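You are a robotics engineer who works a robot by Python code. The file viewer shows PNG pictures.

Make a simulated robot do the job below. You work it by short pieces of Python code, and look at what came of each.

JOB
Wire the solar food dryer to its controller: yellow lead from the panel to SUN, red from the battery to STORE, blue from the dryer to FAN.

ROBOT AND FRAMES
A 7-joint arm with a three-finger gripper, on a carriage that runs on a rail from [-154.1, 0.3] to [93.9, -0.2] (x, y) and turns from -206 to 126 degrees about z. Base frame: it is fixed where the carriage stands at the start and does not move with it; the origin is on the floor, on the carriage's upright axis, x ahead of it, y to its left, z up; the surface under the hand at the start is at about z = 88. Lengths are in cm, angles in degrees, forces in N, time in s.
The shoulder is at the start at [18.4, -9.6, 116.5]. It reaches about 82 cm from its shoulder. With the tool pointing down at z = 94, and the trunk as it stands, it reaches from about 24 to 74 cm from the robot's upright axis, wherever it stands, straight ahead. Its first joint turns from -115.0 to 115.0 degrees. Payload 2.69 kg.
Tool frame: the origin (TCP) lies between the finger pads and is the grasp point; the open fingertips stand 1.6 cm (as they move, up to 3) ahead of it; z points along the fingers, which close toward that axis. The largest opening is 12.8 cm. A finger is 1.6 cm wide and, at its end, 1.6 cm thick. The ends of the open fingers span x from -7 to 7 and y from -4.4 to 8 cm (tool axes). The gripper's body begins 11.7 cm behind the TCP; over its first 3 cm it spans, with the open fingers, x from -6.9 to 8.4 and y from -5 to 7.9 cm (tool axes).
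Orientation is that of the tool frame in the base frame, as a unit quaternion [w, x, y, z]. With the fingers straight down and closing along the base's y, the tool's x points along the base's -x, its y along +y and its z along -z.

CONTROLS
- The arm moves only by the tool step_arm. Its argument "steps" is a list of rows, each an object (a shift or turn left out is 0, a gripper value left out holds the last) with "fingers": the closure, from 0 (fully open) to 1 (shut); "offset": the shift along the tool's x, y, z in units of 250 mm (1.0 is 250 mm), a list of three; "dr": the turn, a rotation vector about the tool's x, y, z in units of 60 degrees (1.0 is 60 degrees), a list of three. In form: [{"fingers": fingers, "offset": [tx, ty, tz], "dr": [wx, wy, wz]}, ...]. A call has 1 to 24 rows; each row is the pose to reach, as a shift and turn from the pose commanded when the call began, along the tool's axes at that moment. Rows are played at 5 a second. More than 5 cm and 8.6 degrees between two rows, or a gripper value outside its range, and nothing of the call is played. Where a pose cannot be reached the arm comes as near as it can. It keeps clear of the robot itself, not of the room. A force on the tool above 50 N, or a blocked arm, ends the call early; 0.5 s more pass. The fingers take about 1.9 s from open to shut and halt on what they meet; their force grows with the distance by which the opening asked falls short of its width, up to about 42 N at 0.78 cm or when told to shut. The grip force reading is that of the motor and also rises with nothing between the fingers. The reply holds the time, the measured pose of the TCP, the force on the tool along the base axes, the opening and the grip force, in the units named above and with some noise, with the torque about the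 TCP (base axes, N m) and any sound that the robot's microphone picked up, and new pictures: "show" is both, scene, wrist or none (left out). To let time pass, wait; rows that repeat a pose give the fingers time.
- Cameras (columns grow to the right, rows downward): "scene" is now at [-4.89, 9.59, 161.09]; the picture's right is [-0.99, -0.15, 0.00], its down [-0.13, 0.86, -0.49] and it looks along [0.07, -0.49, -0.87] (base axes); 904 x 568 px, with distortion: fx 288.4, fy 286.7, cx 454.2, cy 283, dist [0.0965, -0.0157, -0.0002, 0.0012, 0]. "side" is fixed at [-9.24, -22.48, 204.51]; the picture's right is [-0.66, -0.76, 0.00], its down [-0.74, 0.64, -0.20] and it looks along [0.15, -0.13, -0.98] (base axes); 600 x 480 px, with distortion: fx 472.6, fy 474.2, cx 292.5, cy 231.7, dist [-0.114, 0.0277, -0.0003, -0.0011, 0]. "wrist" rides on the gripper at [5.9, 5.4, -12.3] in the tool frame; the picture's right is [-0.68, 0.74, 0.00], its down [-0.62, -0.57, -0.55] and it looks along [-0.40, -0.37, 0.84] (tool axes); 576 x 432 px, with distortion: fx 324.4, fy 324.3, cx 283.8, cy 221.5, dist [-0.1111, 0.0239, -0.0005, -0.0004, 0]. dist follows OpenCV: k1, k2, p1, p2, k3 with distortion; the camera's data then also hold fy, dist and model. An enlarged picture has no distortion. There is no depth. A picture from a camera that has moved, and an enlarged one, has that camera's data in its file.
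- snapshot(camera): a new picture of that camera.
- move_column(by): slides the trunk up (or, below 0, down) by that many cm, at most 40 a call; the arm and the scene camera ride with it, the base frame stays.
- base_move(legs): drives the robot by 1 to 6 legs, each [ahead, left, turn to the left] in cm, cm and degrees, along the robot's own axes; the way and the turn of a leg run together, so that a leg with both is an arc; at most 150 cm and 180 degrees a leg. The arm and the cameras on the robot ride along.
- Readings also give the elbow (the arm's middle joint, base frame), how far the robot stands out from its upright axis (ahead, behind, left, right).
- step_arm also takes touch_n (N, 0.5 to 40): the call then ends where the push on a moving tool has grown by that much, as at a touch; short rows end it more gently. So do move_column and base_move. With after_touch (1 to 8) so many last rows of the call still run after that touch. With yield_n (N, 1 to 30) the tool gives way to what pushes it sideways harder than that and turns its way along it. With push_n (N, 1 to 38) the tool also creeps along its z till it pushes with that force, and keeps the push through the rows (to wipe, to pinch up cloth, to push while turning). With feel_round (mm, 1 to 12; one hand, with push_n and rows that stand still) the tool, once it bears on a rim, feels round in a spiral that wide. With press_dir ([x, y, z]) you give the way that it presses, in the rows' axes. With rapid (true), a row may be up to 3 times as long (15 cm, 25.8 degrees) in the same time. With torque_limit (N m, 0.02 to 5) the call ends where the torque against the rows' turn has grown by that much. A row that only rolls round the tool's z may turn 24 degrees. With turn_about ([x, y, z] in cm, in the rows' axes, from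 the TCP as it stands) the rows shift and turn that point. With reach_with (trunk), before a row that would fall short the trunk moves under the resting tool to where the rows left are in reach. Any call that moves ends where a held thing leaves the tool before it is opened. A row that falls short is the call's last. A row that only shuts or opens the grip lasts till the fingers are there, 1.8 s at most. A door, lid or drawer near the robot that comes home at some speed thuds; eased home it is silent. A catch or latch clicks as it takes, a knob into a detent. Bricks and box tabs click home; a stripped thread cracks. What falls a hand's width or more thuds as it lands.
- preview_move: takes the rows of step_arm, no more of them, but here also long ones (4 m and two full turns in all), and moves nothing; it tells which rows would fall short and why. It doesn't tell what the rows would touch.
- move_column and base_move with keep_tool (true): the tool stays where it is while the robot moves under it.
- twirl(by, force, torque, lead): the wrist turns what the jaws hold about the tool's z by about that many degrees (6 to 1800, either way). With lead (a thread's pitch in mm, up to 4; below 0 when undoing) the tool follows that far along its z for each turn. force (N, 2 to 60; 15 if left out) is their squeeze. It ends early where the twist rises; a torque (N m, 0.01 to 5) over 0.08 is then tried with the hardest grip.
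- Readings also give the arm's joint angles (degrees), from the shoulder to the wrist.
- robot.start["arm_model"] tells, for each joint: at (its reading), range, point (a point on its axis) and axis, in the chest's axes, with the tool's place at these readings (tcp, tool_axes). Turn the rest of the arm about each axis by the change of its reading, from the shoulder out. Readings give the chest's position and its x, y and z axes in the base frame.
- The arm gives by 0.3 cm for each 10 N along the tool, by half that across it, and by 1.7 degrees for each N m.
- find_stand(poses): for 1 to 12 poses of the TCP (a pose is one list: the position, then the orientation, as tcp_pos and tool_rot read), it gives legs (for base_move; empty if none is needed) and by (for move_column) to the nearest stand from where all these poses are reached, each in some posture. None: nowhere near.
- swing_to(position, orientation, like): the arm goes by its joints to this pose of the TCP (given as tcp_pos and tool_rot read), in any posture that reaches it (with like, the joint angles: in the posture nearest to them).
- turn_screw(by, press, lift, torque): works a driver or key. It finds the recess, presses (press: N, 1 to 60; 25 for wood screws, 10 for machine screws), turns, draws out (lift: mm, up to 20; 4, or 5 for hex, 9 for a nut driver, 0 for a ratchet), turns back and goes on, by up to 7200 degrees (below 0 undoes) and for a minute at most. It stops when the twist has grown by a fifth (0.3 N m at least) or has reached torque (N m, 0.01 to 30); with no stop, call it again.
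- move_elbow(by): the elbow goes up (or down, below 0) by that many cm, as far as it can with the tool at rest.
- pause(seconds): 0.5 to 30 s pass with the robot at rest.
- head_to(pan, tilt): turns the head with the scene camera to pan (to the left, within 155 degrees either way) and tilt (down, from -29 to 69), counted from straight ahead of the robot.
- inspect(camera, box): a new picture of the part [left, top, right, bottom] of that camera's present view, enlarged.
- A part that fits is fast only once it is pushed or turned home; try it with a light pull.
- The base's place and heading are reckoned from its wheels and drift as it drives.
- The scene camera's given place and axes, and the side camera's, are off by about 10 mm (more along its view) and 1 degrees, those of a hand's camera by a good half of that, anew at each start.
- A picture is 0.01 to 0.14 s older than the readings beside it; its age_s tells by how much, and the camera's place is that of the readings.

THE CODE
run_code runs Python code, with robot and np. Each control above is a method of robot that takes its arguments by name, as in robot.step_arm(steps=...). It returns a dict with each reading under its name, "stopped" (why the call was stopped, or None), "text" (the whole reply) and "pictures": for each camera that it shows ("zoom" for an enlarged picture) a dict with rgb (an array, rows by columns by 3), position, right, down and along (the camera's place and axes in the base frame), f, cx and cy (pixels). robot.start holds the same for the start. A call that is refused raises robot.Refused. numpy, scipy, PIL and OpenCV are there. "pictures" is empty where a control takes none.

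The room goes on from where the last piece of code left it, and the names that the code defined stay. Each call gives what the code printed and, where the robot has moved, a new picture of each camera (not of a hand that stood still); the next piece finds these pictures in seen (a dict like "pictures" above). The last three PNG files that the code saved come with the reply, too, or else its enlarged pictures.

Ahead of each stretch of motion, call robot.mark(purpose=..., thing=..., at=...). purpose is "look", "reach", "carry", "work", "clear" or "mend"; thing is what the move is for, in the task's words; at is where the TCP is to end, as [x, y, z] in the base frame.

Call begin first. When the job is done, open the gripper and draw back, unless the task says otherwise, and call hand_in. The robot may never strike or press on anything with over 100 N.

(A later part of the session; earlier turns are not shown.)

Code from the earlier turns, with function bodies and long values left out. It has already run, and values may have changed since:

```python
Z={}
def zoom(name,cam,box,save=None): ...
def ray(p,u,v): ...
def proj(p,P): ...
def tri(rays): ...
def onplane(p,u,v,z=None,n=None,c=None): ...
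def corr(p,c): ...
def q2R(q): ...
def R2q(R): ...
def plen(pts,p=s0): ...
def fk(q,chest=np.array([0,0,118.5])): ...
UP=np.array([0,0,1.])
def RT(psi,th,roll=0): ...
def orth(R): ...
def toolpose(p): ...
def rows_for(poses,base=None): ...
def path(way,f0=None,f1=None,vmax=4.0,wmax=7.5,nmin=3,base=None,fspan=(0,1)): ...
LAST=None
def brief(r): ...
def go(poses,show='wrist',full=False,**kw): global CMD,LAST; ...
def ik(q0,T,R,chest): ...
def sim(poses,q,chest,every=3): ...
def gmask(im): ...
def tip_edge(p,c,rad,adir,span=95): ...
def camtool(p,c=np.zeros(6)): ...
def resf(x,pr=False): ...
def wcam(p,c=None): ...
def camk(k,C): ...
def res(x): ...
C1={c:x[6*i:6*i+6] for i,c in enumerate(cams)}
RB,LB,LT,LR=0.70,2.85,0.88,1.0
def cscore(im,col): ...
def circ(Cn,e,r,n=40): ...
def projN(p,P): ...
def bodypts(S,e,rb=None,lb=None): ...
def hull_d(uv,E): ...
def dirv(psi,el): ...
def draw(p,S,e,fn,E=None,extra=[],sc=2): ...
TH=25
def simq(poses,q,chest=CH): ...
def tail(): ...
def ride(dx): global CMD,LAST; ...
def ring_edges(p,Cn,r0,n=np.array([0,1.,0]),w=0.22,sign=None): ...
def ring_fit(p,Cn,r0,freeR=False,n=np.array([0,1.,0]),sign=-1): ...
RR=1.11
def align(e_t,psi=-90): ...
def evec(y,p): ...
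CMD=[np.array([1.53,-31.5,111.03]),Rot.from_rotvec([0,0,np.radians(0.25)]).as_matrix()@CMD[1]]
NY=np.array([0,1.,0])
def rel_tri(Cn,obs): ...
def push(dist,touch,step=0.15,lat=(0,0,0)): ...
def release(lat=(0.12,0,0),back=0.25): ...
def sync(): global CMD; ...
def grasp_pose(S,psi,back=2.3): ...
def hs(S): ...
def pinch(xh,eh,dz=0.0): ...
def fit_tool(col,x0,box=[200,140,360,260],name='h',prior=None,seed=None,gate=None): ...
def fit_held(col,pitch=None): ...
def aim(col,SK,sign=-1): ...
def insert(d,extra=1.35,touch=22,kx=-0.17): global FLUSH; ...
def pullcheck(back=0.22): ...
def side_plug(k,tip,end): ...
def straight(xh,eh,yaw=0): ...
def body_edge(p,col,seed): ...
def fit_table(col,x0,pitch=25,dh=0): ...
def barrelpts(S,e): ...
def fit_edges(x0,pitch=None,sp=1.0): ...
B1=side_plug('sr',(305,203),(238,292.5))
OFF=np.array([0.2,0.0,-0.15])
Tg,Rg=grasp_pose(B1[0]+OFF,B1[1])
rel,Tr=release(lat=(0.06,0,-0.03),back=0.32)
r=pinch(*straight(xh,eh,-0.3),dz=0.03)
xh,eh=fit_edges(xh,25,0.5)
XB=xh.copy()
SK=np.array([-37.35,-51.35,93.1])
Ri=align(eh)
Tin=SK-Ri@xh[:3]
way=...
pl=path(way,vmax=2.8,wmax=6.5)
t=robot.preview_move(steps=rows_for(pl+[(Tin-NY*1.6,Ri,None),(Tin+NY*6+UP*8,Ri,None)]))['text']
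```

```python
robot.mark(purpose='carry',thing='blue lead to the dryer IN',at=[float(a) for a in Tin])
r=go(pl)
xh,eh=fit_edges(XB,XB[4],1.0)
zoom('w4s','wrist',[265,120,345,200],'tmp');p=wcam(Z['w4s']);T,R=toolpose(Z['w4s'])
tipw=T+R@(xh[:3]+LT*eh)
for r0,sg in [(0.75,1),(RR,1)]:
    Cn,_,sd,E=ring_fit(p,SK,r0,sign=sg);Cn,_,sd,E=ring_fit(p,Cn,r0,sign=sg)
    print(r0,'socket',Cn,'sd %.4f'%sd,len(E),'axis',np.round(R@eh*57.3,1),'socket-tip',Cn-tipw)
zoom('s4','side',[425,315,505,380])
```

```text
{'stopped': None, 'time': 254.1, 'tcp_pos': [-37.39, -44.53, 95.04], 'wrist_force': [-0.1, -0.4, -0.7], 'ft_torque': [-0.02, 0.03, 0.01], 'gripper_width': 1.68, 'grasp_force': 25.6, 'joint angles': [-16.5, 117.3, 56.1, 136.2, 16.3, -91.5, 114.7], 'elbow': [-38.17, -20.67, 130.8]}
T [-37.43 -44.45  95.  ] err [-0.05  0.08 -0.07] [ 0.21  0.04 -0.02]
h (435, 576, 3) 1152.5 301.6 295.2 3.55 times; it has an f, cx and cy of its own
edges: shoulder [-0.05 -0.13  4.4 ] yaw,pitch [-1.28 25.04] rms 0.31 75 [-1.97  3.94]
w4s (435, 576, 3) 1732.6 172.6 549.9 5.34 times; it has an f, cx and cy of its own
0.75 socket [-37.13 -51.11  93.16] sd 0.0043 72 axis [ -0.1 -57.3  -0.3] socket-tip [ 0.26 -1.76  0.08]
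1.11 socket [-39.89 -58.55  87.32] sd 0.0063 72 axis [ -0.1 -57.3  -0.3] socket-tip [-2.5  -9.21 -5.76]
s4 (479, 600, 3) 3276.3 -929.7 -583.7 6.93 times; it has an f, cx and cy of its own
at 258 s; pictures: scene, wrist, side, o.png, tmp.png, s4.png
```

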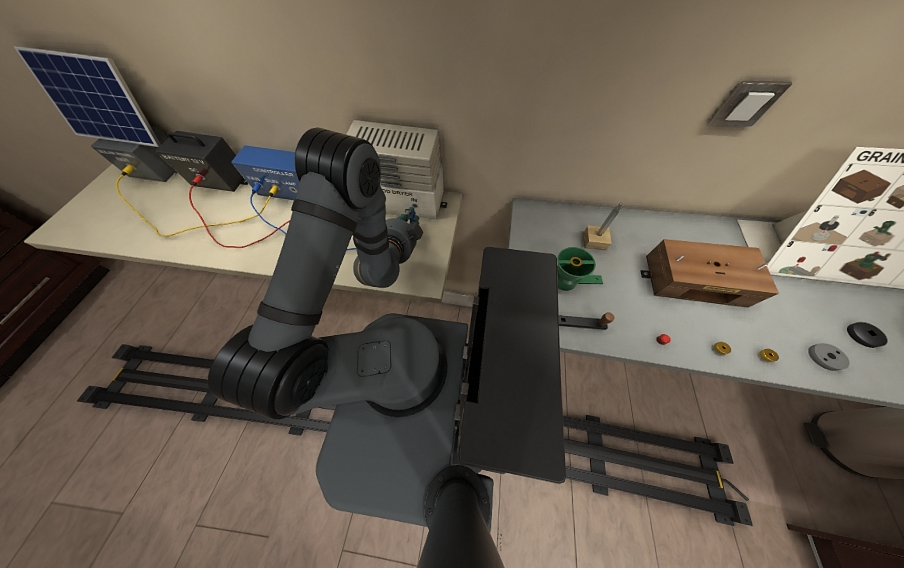

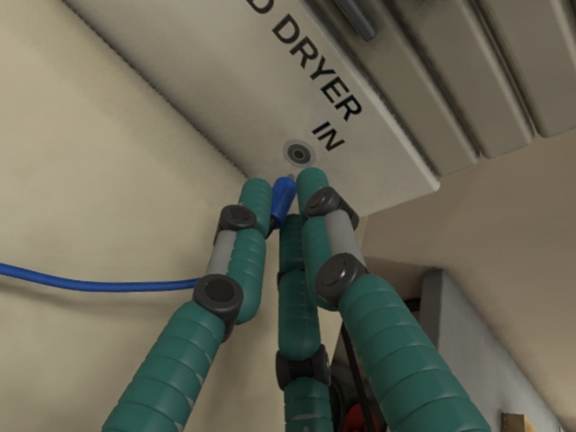

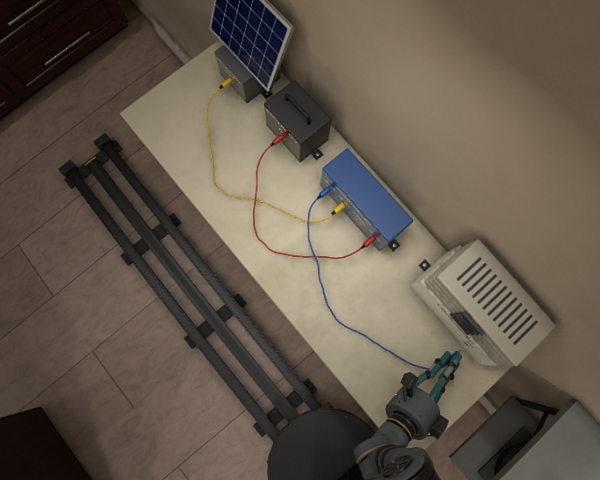

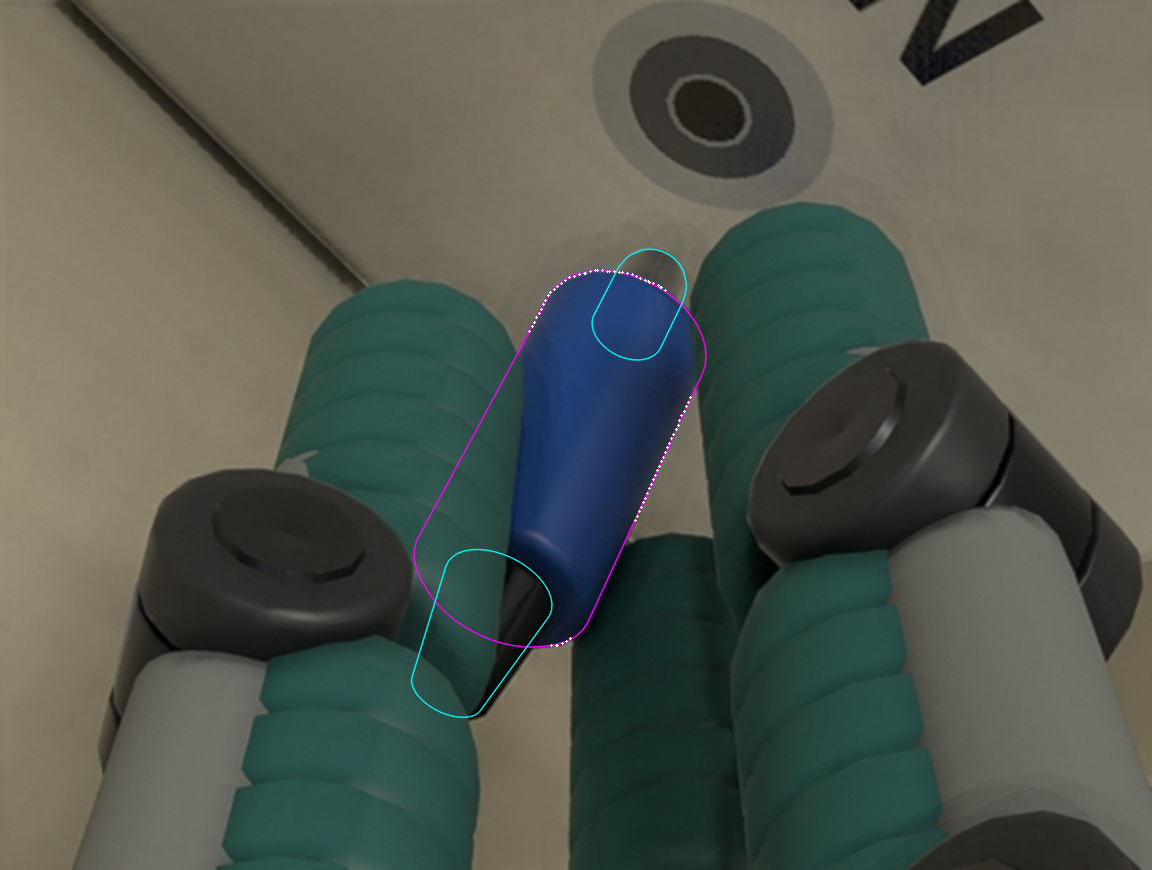

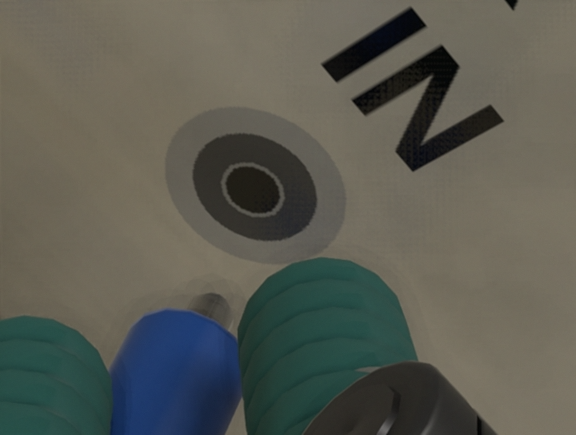

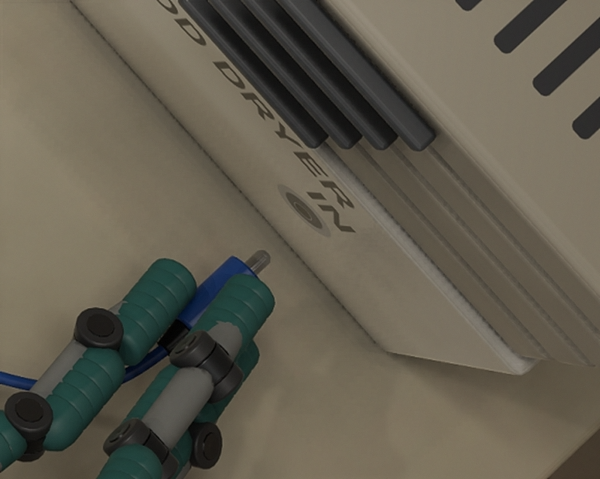

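```python
Cn,_,sd,E=ring_fit(p,SK,0.757,sign=1);Cn,_,sd,E=ring_fit(p,Cn,0.757,sign=1);print(Cn,Cn-tipw)
ws_=p;ut=proj(ws_,tipw+0.3*NY);print(proj(ws_,Cn),ut)
print(rel_tri(Cn,[(corr(Z['s4'],C1['side']),(304,211),(262,259)),(ws_,tuple(proj(ws_,Cn)),tuple(ut))]))
```

```text
[-37.19 -51.25  93.05] [ 0.21 -1.91 -0.04]
[253.77 188.06] [206.97 320.35]
(array([ 0.23, -2.13,  0.03]), [np.float64(0.012742983327827173), np.float64(0.012742983327841864)])
at 258 s; pictures: none, as the robot has not moved
```

```python
robot.mark(purpose='work',thing='blue plug into the dryer IN',at=[float(a) for a in Tin])
r=insert(np.array([0.22,-1.88,-0.01]),extra=1.05,touch=22,kx=-0.03)
zoom('w4s','wrist',[240,140,340,240]);zoom('s4','side',[425,315,505,380])
```

```text
from [-37.38 -44.53  95.07] flush at [-37.16 -47.29  95.06]
time: 260.9
tcp_pos: [-37.22, -47.46, 94.93]
tool_rot: [0.53, 0.848, 0.007, 0.005]
wrist_force: [-0.6, 14.1, 1.4]
ft_torque: [0.25, 0.03, 0.0]
gripper_width: 1.68
grasp_force: 24.8
joint angles: [-12.2, 112.1, 55.7, 131.5, 14.1, -84.1, 113.0]
elbow: [-37.61, -22.08, 130.78]
joints allow a turn about the tool's z of: [60.0, -290.0]
trunk travel left (down, up): [-79.3, 19.7]
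robot x, y, heading: [-54.58, 0.23, 0.4]
stands out: [169.5, 120.6, 21.9, 51.2]
chest position: [-54.51, 0.23, 117.29]
chest axes: [[1.0, 0.0048, 0.0002], [-0.0048, 1.0, -0.0023], [-0.0002, 0.0023, 1.0]]
head pan, tilt: [-81.4, 60.4]
heard: snap
T [-37.22 -47.36  94.91] err [-0.03  0.8  -0.14] [ 0.8  -0.01 -0.25]
w4s (435, 576, 3) 1398.8 260.9 354.9 4.31 times; it has an f, cx and cy of its own
s4 (479, 600, 3) 3276.3 -929.7 -583.7 6.93 times; it has an f, cx and cy of its own
at 262 s; pictures: scene, wrist, side, w4s.png, s4.png
```

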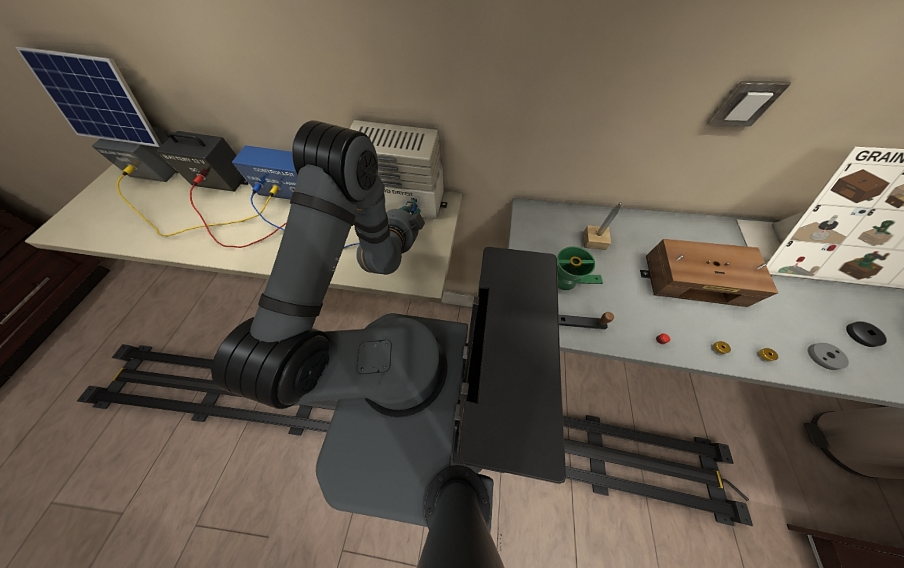

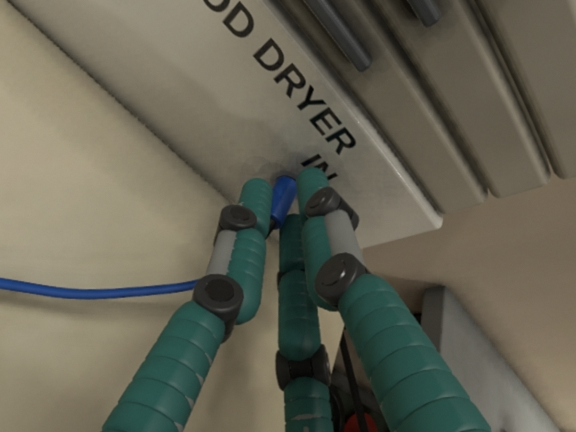

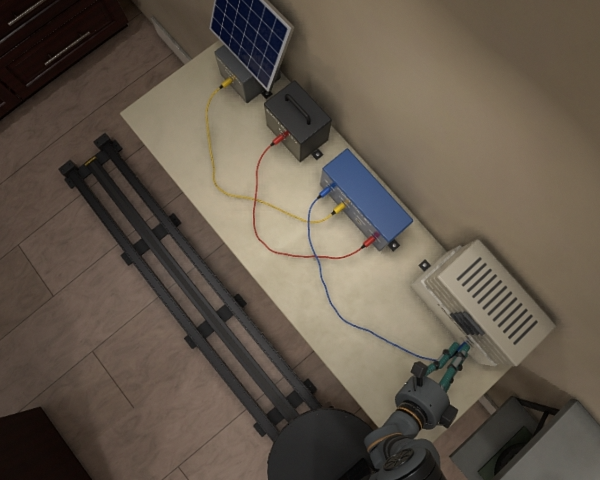

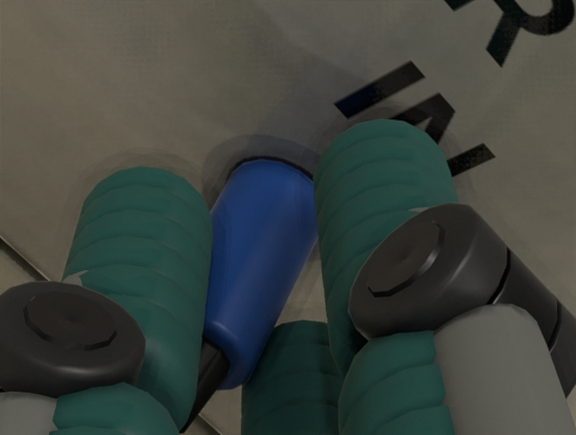

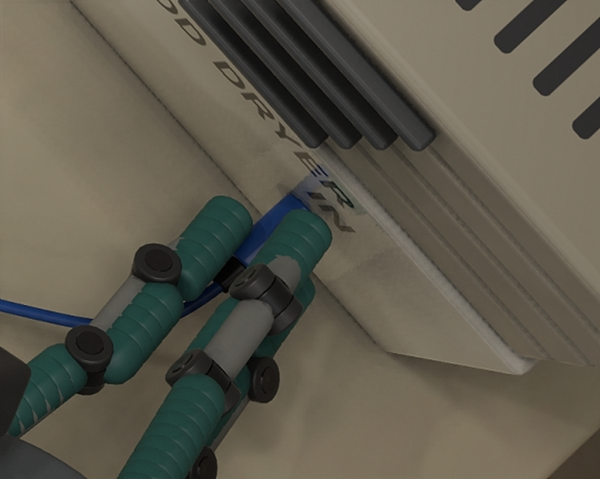

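```python
robot.mark(purpose='work',thing='blue plug in the dryer IN, light pull',at=[float(a) for a in FLUSH])
r=pullcheck(0.13)
zoom('w4s','wrist',[240,140,340,240])
rel,Tr=release(lat=(-0.03,0,0),back=0.2)
way=[(Tr+np.array([0,2.2,2.5]),CMD[1]),(Tr+np.array([1.5,5,7]),RT(-88,28)),(np.array([-29,-39.5,110]),RT(-85,42))]
pl=rel+path(way,0.79,0.0,base=(Tr,CMD[1]),vmax=2.0,wmax=5,fspan=(0.35,1));print(len(pl),[(list(np.round(a[0],1)),round(a[2],2)) for a in pl])
q=sim(pl,np.array(LAST['joint angles']),np.array(LAST['chest position']),2)
t=robot.preview_move(steps=rows_for(pl))['text'];print(t)
```

```text
time: 262.9
tcp_pos: [-37.21, -47.45, 94.95]
tool_rot: [0.533, 0.846, 0.007, 0.005]
wrist_force: [-1.6, -3.1, -2.6]
mean force: [-1.62, -1.94, -2.7]
ft_torque: [0.05, 0.02, -0.08]
gripper_width: 1.68
grasp_force: 24.8
joint angles: [-13.2, 112.9, 56.0, 131.7, 15.1, -85.6, 113.4]
elbow: [-37.62, -21.58, 130.52]
joints allow a turn about the tool's z of: [60.0, -290.0]
trunk travel left (down, up): [-79.3, 19.7]
robot x, y, heading: [-54.58, 0.23, 0.4]
stands out: [169.5, 120.6, 21.9, 51.1]
chest position: [-54.51, 0.14, 117.51]
chest axes: [[1.0, 0.0046, 0.0001], [-0.0046, 1.0, 0.0005], [-0.0001, -0.0005, 1.0]]
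head pan, tilt: [-81.4, 60.4]
T [-37.22 -47.39  94.98] err [-0.09 -0.23 -0.08] [ 0.34  0.07 -0.35]
w4s (435, 576, 3) 1398.8 260.9 354.9 4.31 times; it has an f, cx and cy of its own
14 [([np.float64(-37.2), np.float64(-47.4), np.float64(95.1)], 0.79), ([np.float64(-37.2), np.float64(-47.4), np.float64(95.1)], 0.79), ([np.float64(-37.2), np.float64(-46.9), np.float64(95.5)], np.float64(0.79)), ([np.float64(-37.2), np.float64(-45.9), np.float64(96.6)], np.float64(0.79)), ([np.float64(-37.1), np.float64(-44.7), np.float64(98.1)], np.float64(0.79)), ([np.float64(-36.7), np.float64(-43.7), np.float64(99.7)], np.float64(0.79)), ([np.float64(-36.0), np.float64(-42.7), np.float64(101.3)], np.float64(0.71)), ([np.float64(-35.2), np.float64(-42.0), np.float64(102.9)], np.float64(0.61)), ([np.float64(-34.3), np.float64(-41.3), np.float64(104.4)], np.float64(0.51)), ([np.float64(-33.2), np.float64(-40.7), np.float64(105.9)], np.float64(0.41)), ([np.float64(-32.0), np.float64(-40.2), np.float64(107.3)], np.float64(0.3)), ([np.float64(-30.6), np.float64(-39.8), np.float64(108.6)], np.float64(0.2)), ([np.float64(-29.5), np.float64(-39.6), np.float64(109.6)], np.float64(0.1)), ([np.float64(-29.0), np.float64(-39.5), np.float64(110.0)], np.float64(0.0))]
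0 [-13. 113.  56. 131.  15. -86. 114.] err 0.0 sh [-33.   4. 118.] el [-38. -22. 131.] wr [-38. -22. 107.]
2 [-14. 114.  55. 133.  15. -86. 114.] err 0.0 sh [-33.   4. 118.] el [-38. -21. 131.] wr [-38. -22. 107.]
4 [-16. 116.  49. 139.  14. -86. 113.] err 0.0 sh [-33.   4. 118.] el [-38. -19. 134.] wr [-38. -19. 110.]
6 [-16. 114.  39. 145.  12. -79. 111.] err 0.0 sh [-33.   4. 118.] el [-37. -16. 138.] wr [-37. -18. 114.]
8 [-16. 111.  26. 147.   7. -59. 107.] err 0.0 sh [-33.   4. 118.] el [-35. -11. 142.] wr [-35. -18. 119.]
10 [-14. 105.  14. 145.   3. -37. 102.] err 0.0 sh [-33.   4. 118.] el [-33.  -6. 145.] wr [-33. -18. 124.]
12 [-13.  98.   6. 141.   5. -18.  94.] err 0.0 sh [-33.   4. 118.] el [-33.  -3. 146.] wr [-31. -19. 128.]
13 [-12.  96.   5. 140.   7. -15.  91.] err 0.0 sh [-33.   4. 118.] el [-33.  -3. 146.] wr [-31. -19. 129.]
every row is in reach
at 264 s; pictures: scene, wrist, side, w4s.png
```

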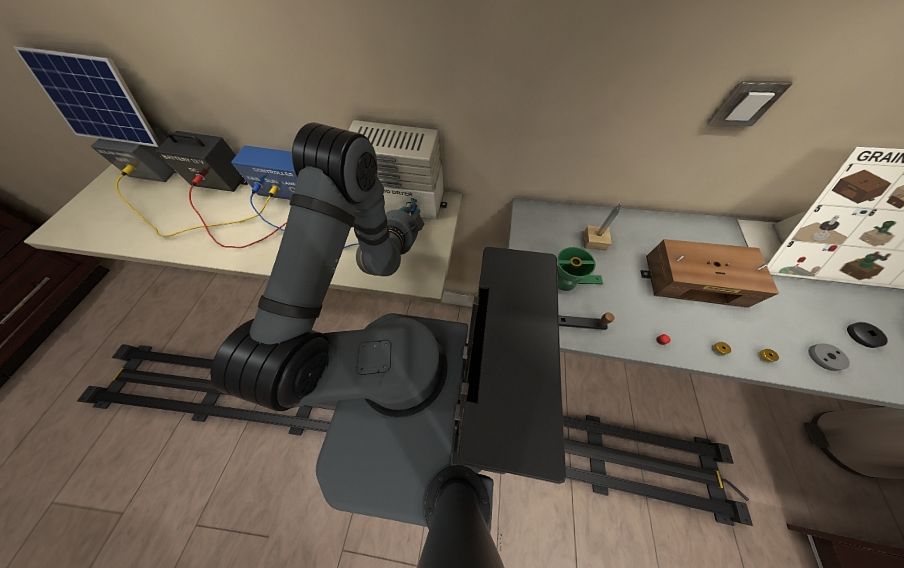

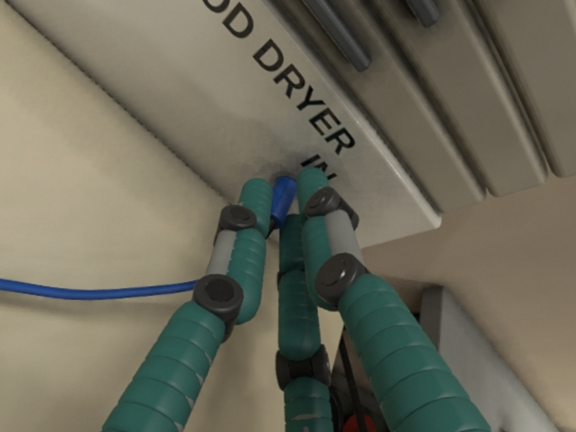

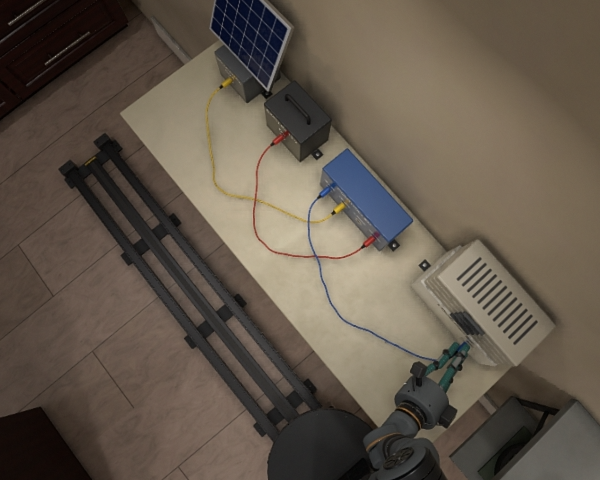

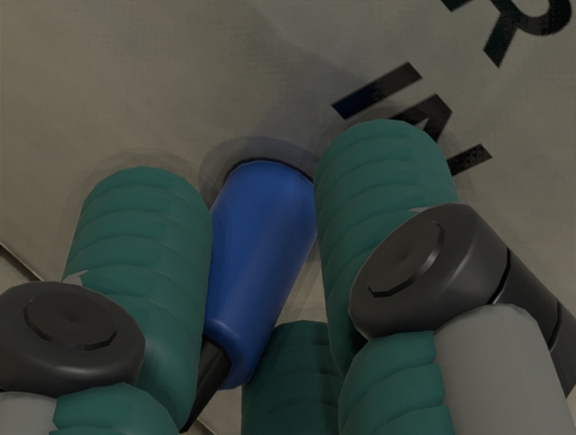

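```python
rel,Tr=release(lat=(-0.05,0,-0.08),back=0.15)
way=[(Tr+np.array([0,2.0,2.6]),CMD[1]),(Tr+np.array([3,4.5,6.5]),RT(-90,29)),(np.array([-24,-38.5,108]),RT(-90,40))]
pl=rel+path(way,0.79,0.0,base=(Tr,CMD[1]),vmax=2.2,wmax=5,fspan=(0.35,1))
print(simq(pl,np.array(LAST['joint angles']),np.array(LAST['chest position']))[:,3].max())
t=robot.preview_move(steps=rows_for(pl))['text'];print(t)
if t.startswith('every'):
    robot.mark(purpose='clear',thing='blue plug in the dryer IN',at=[-24,-38.5,108])
    r=go(pl,full=True)
    zoom('f1','side',[295,165,405,260]);zoom('f2','side',[200,60,320,160]);zoom('f3','side',[425,315,505,380])
```

```text
146.69365834729584
every row is in reach
time: 270.1
tcp_pos: [-23.97, -38.49, 107.98]
tool_rot: [0.424, 0.905, -0.002, -0.001]
wrist_force: [-0.1, -0.2, 0.0]
ft_torque: [0.01, 0.03, 0.03]
gripper_width: 12.81
grasp_force: 0.1
joint angles: [-22.1, 88.9, 14.5, 136.0, 53.3, -29.3, 70.2]
elbow: [-29.78, -3.59, 144.44]
joints allow a turn about the tool's z of: [150.0, -240.0]
trunk travel left (down, up): [-79.3, 19.7]
robot x, y, heading: [-54.58, 0.23, 0.4]
stands out: [169.5, 120.6, 21.8, 45.1]
chest position: [-54.5, 0.19, 117.56]
chest axes: [[1.0, 0.0047, 0.0], [-0.0047, 1.0, 0.0], [0.0, 0.0, 1.0]]
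head pan, tilt: [-81.4, 60.4]
T [-24.17 -38.51 108.05] err [-0.17 -0.01  0.05] [-0.2   0.03 -0.11]
f1 (479, 600, 3) 2368.5 9.1 336.0 5.01 times; it has an f, cx and cy of its own
f2 (479, 600, 3) 2204.4 454.2 812.9 4.66 times; it has an f, cx and cy of its own
f3 (479, 600, 3) 3276.3 -929.7 -583.7 6.93 times; it has an f, cx and cy of its own
at 270 s; pictures: scene, wrist, side, f1.png, f2.png, f3.png
```

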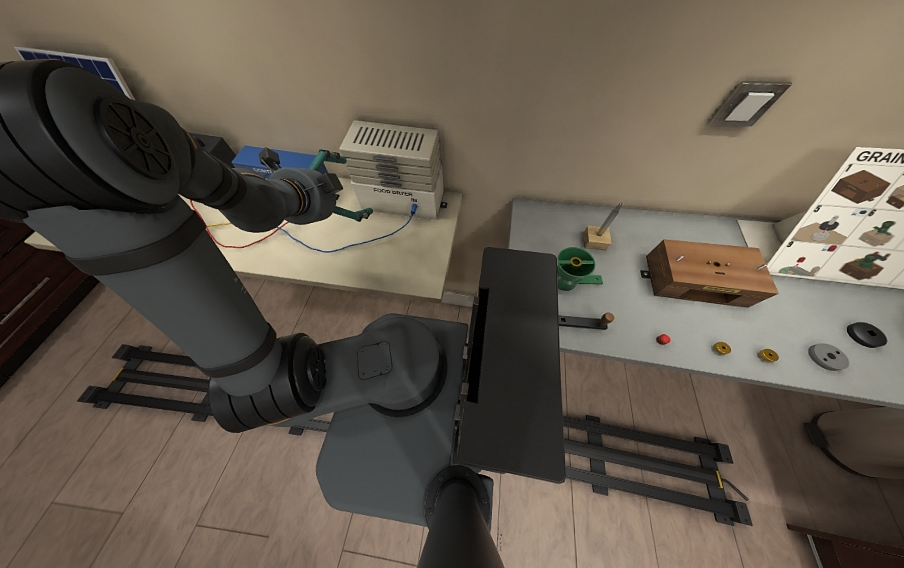

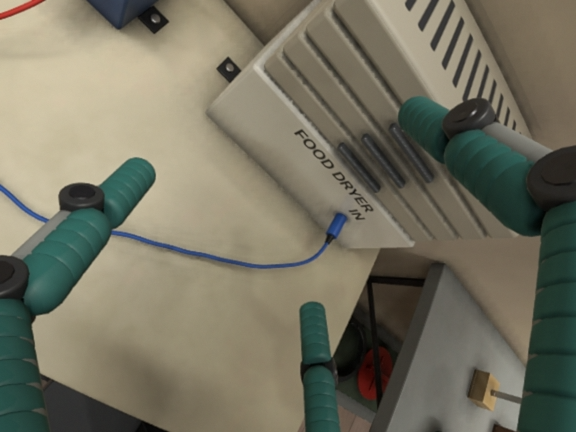

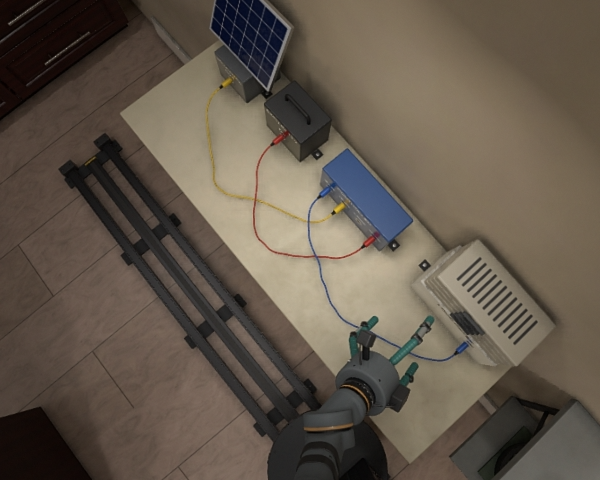

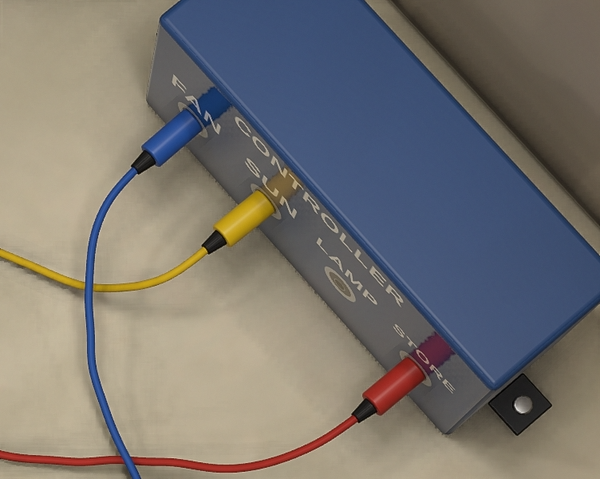

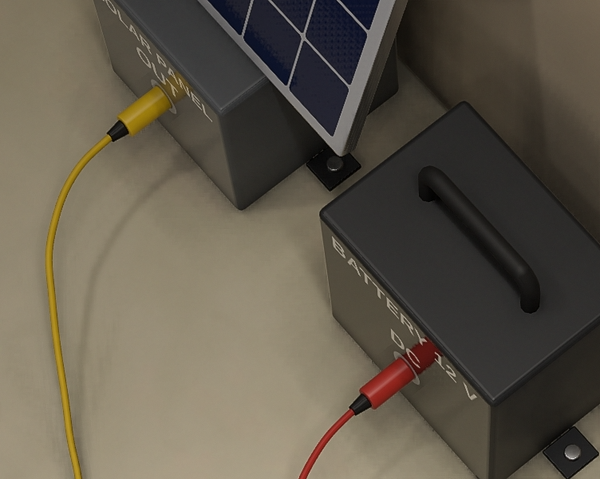

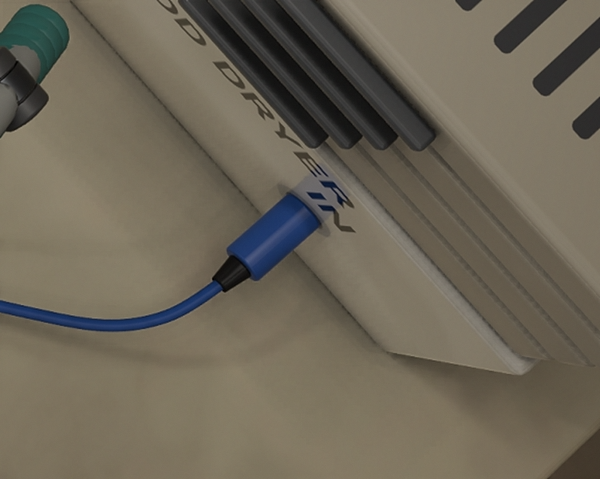

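Request:
hand_in()

```text
Handed in.
```

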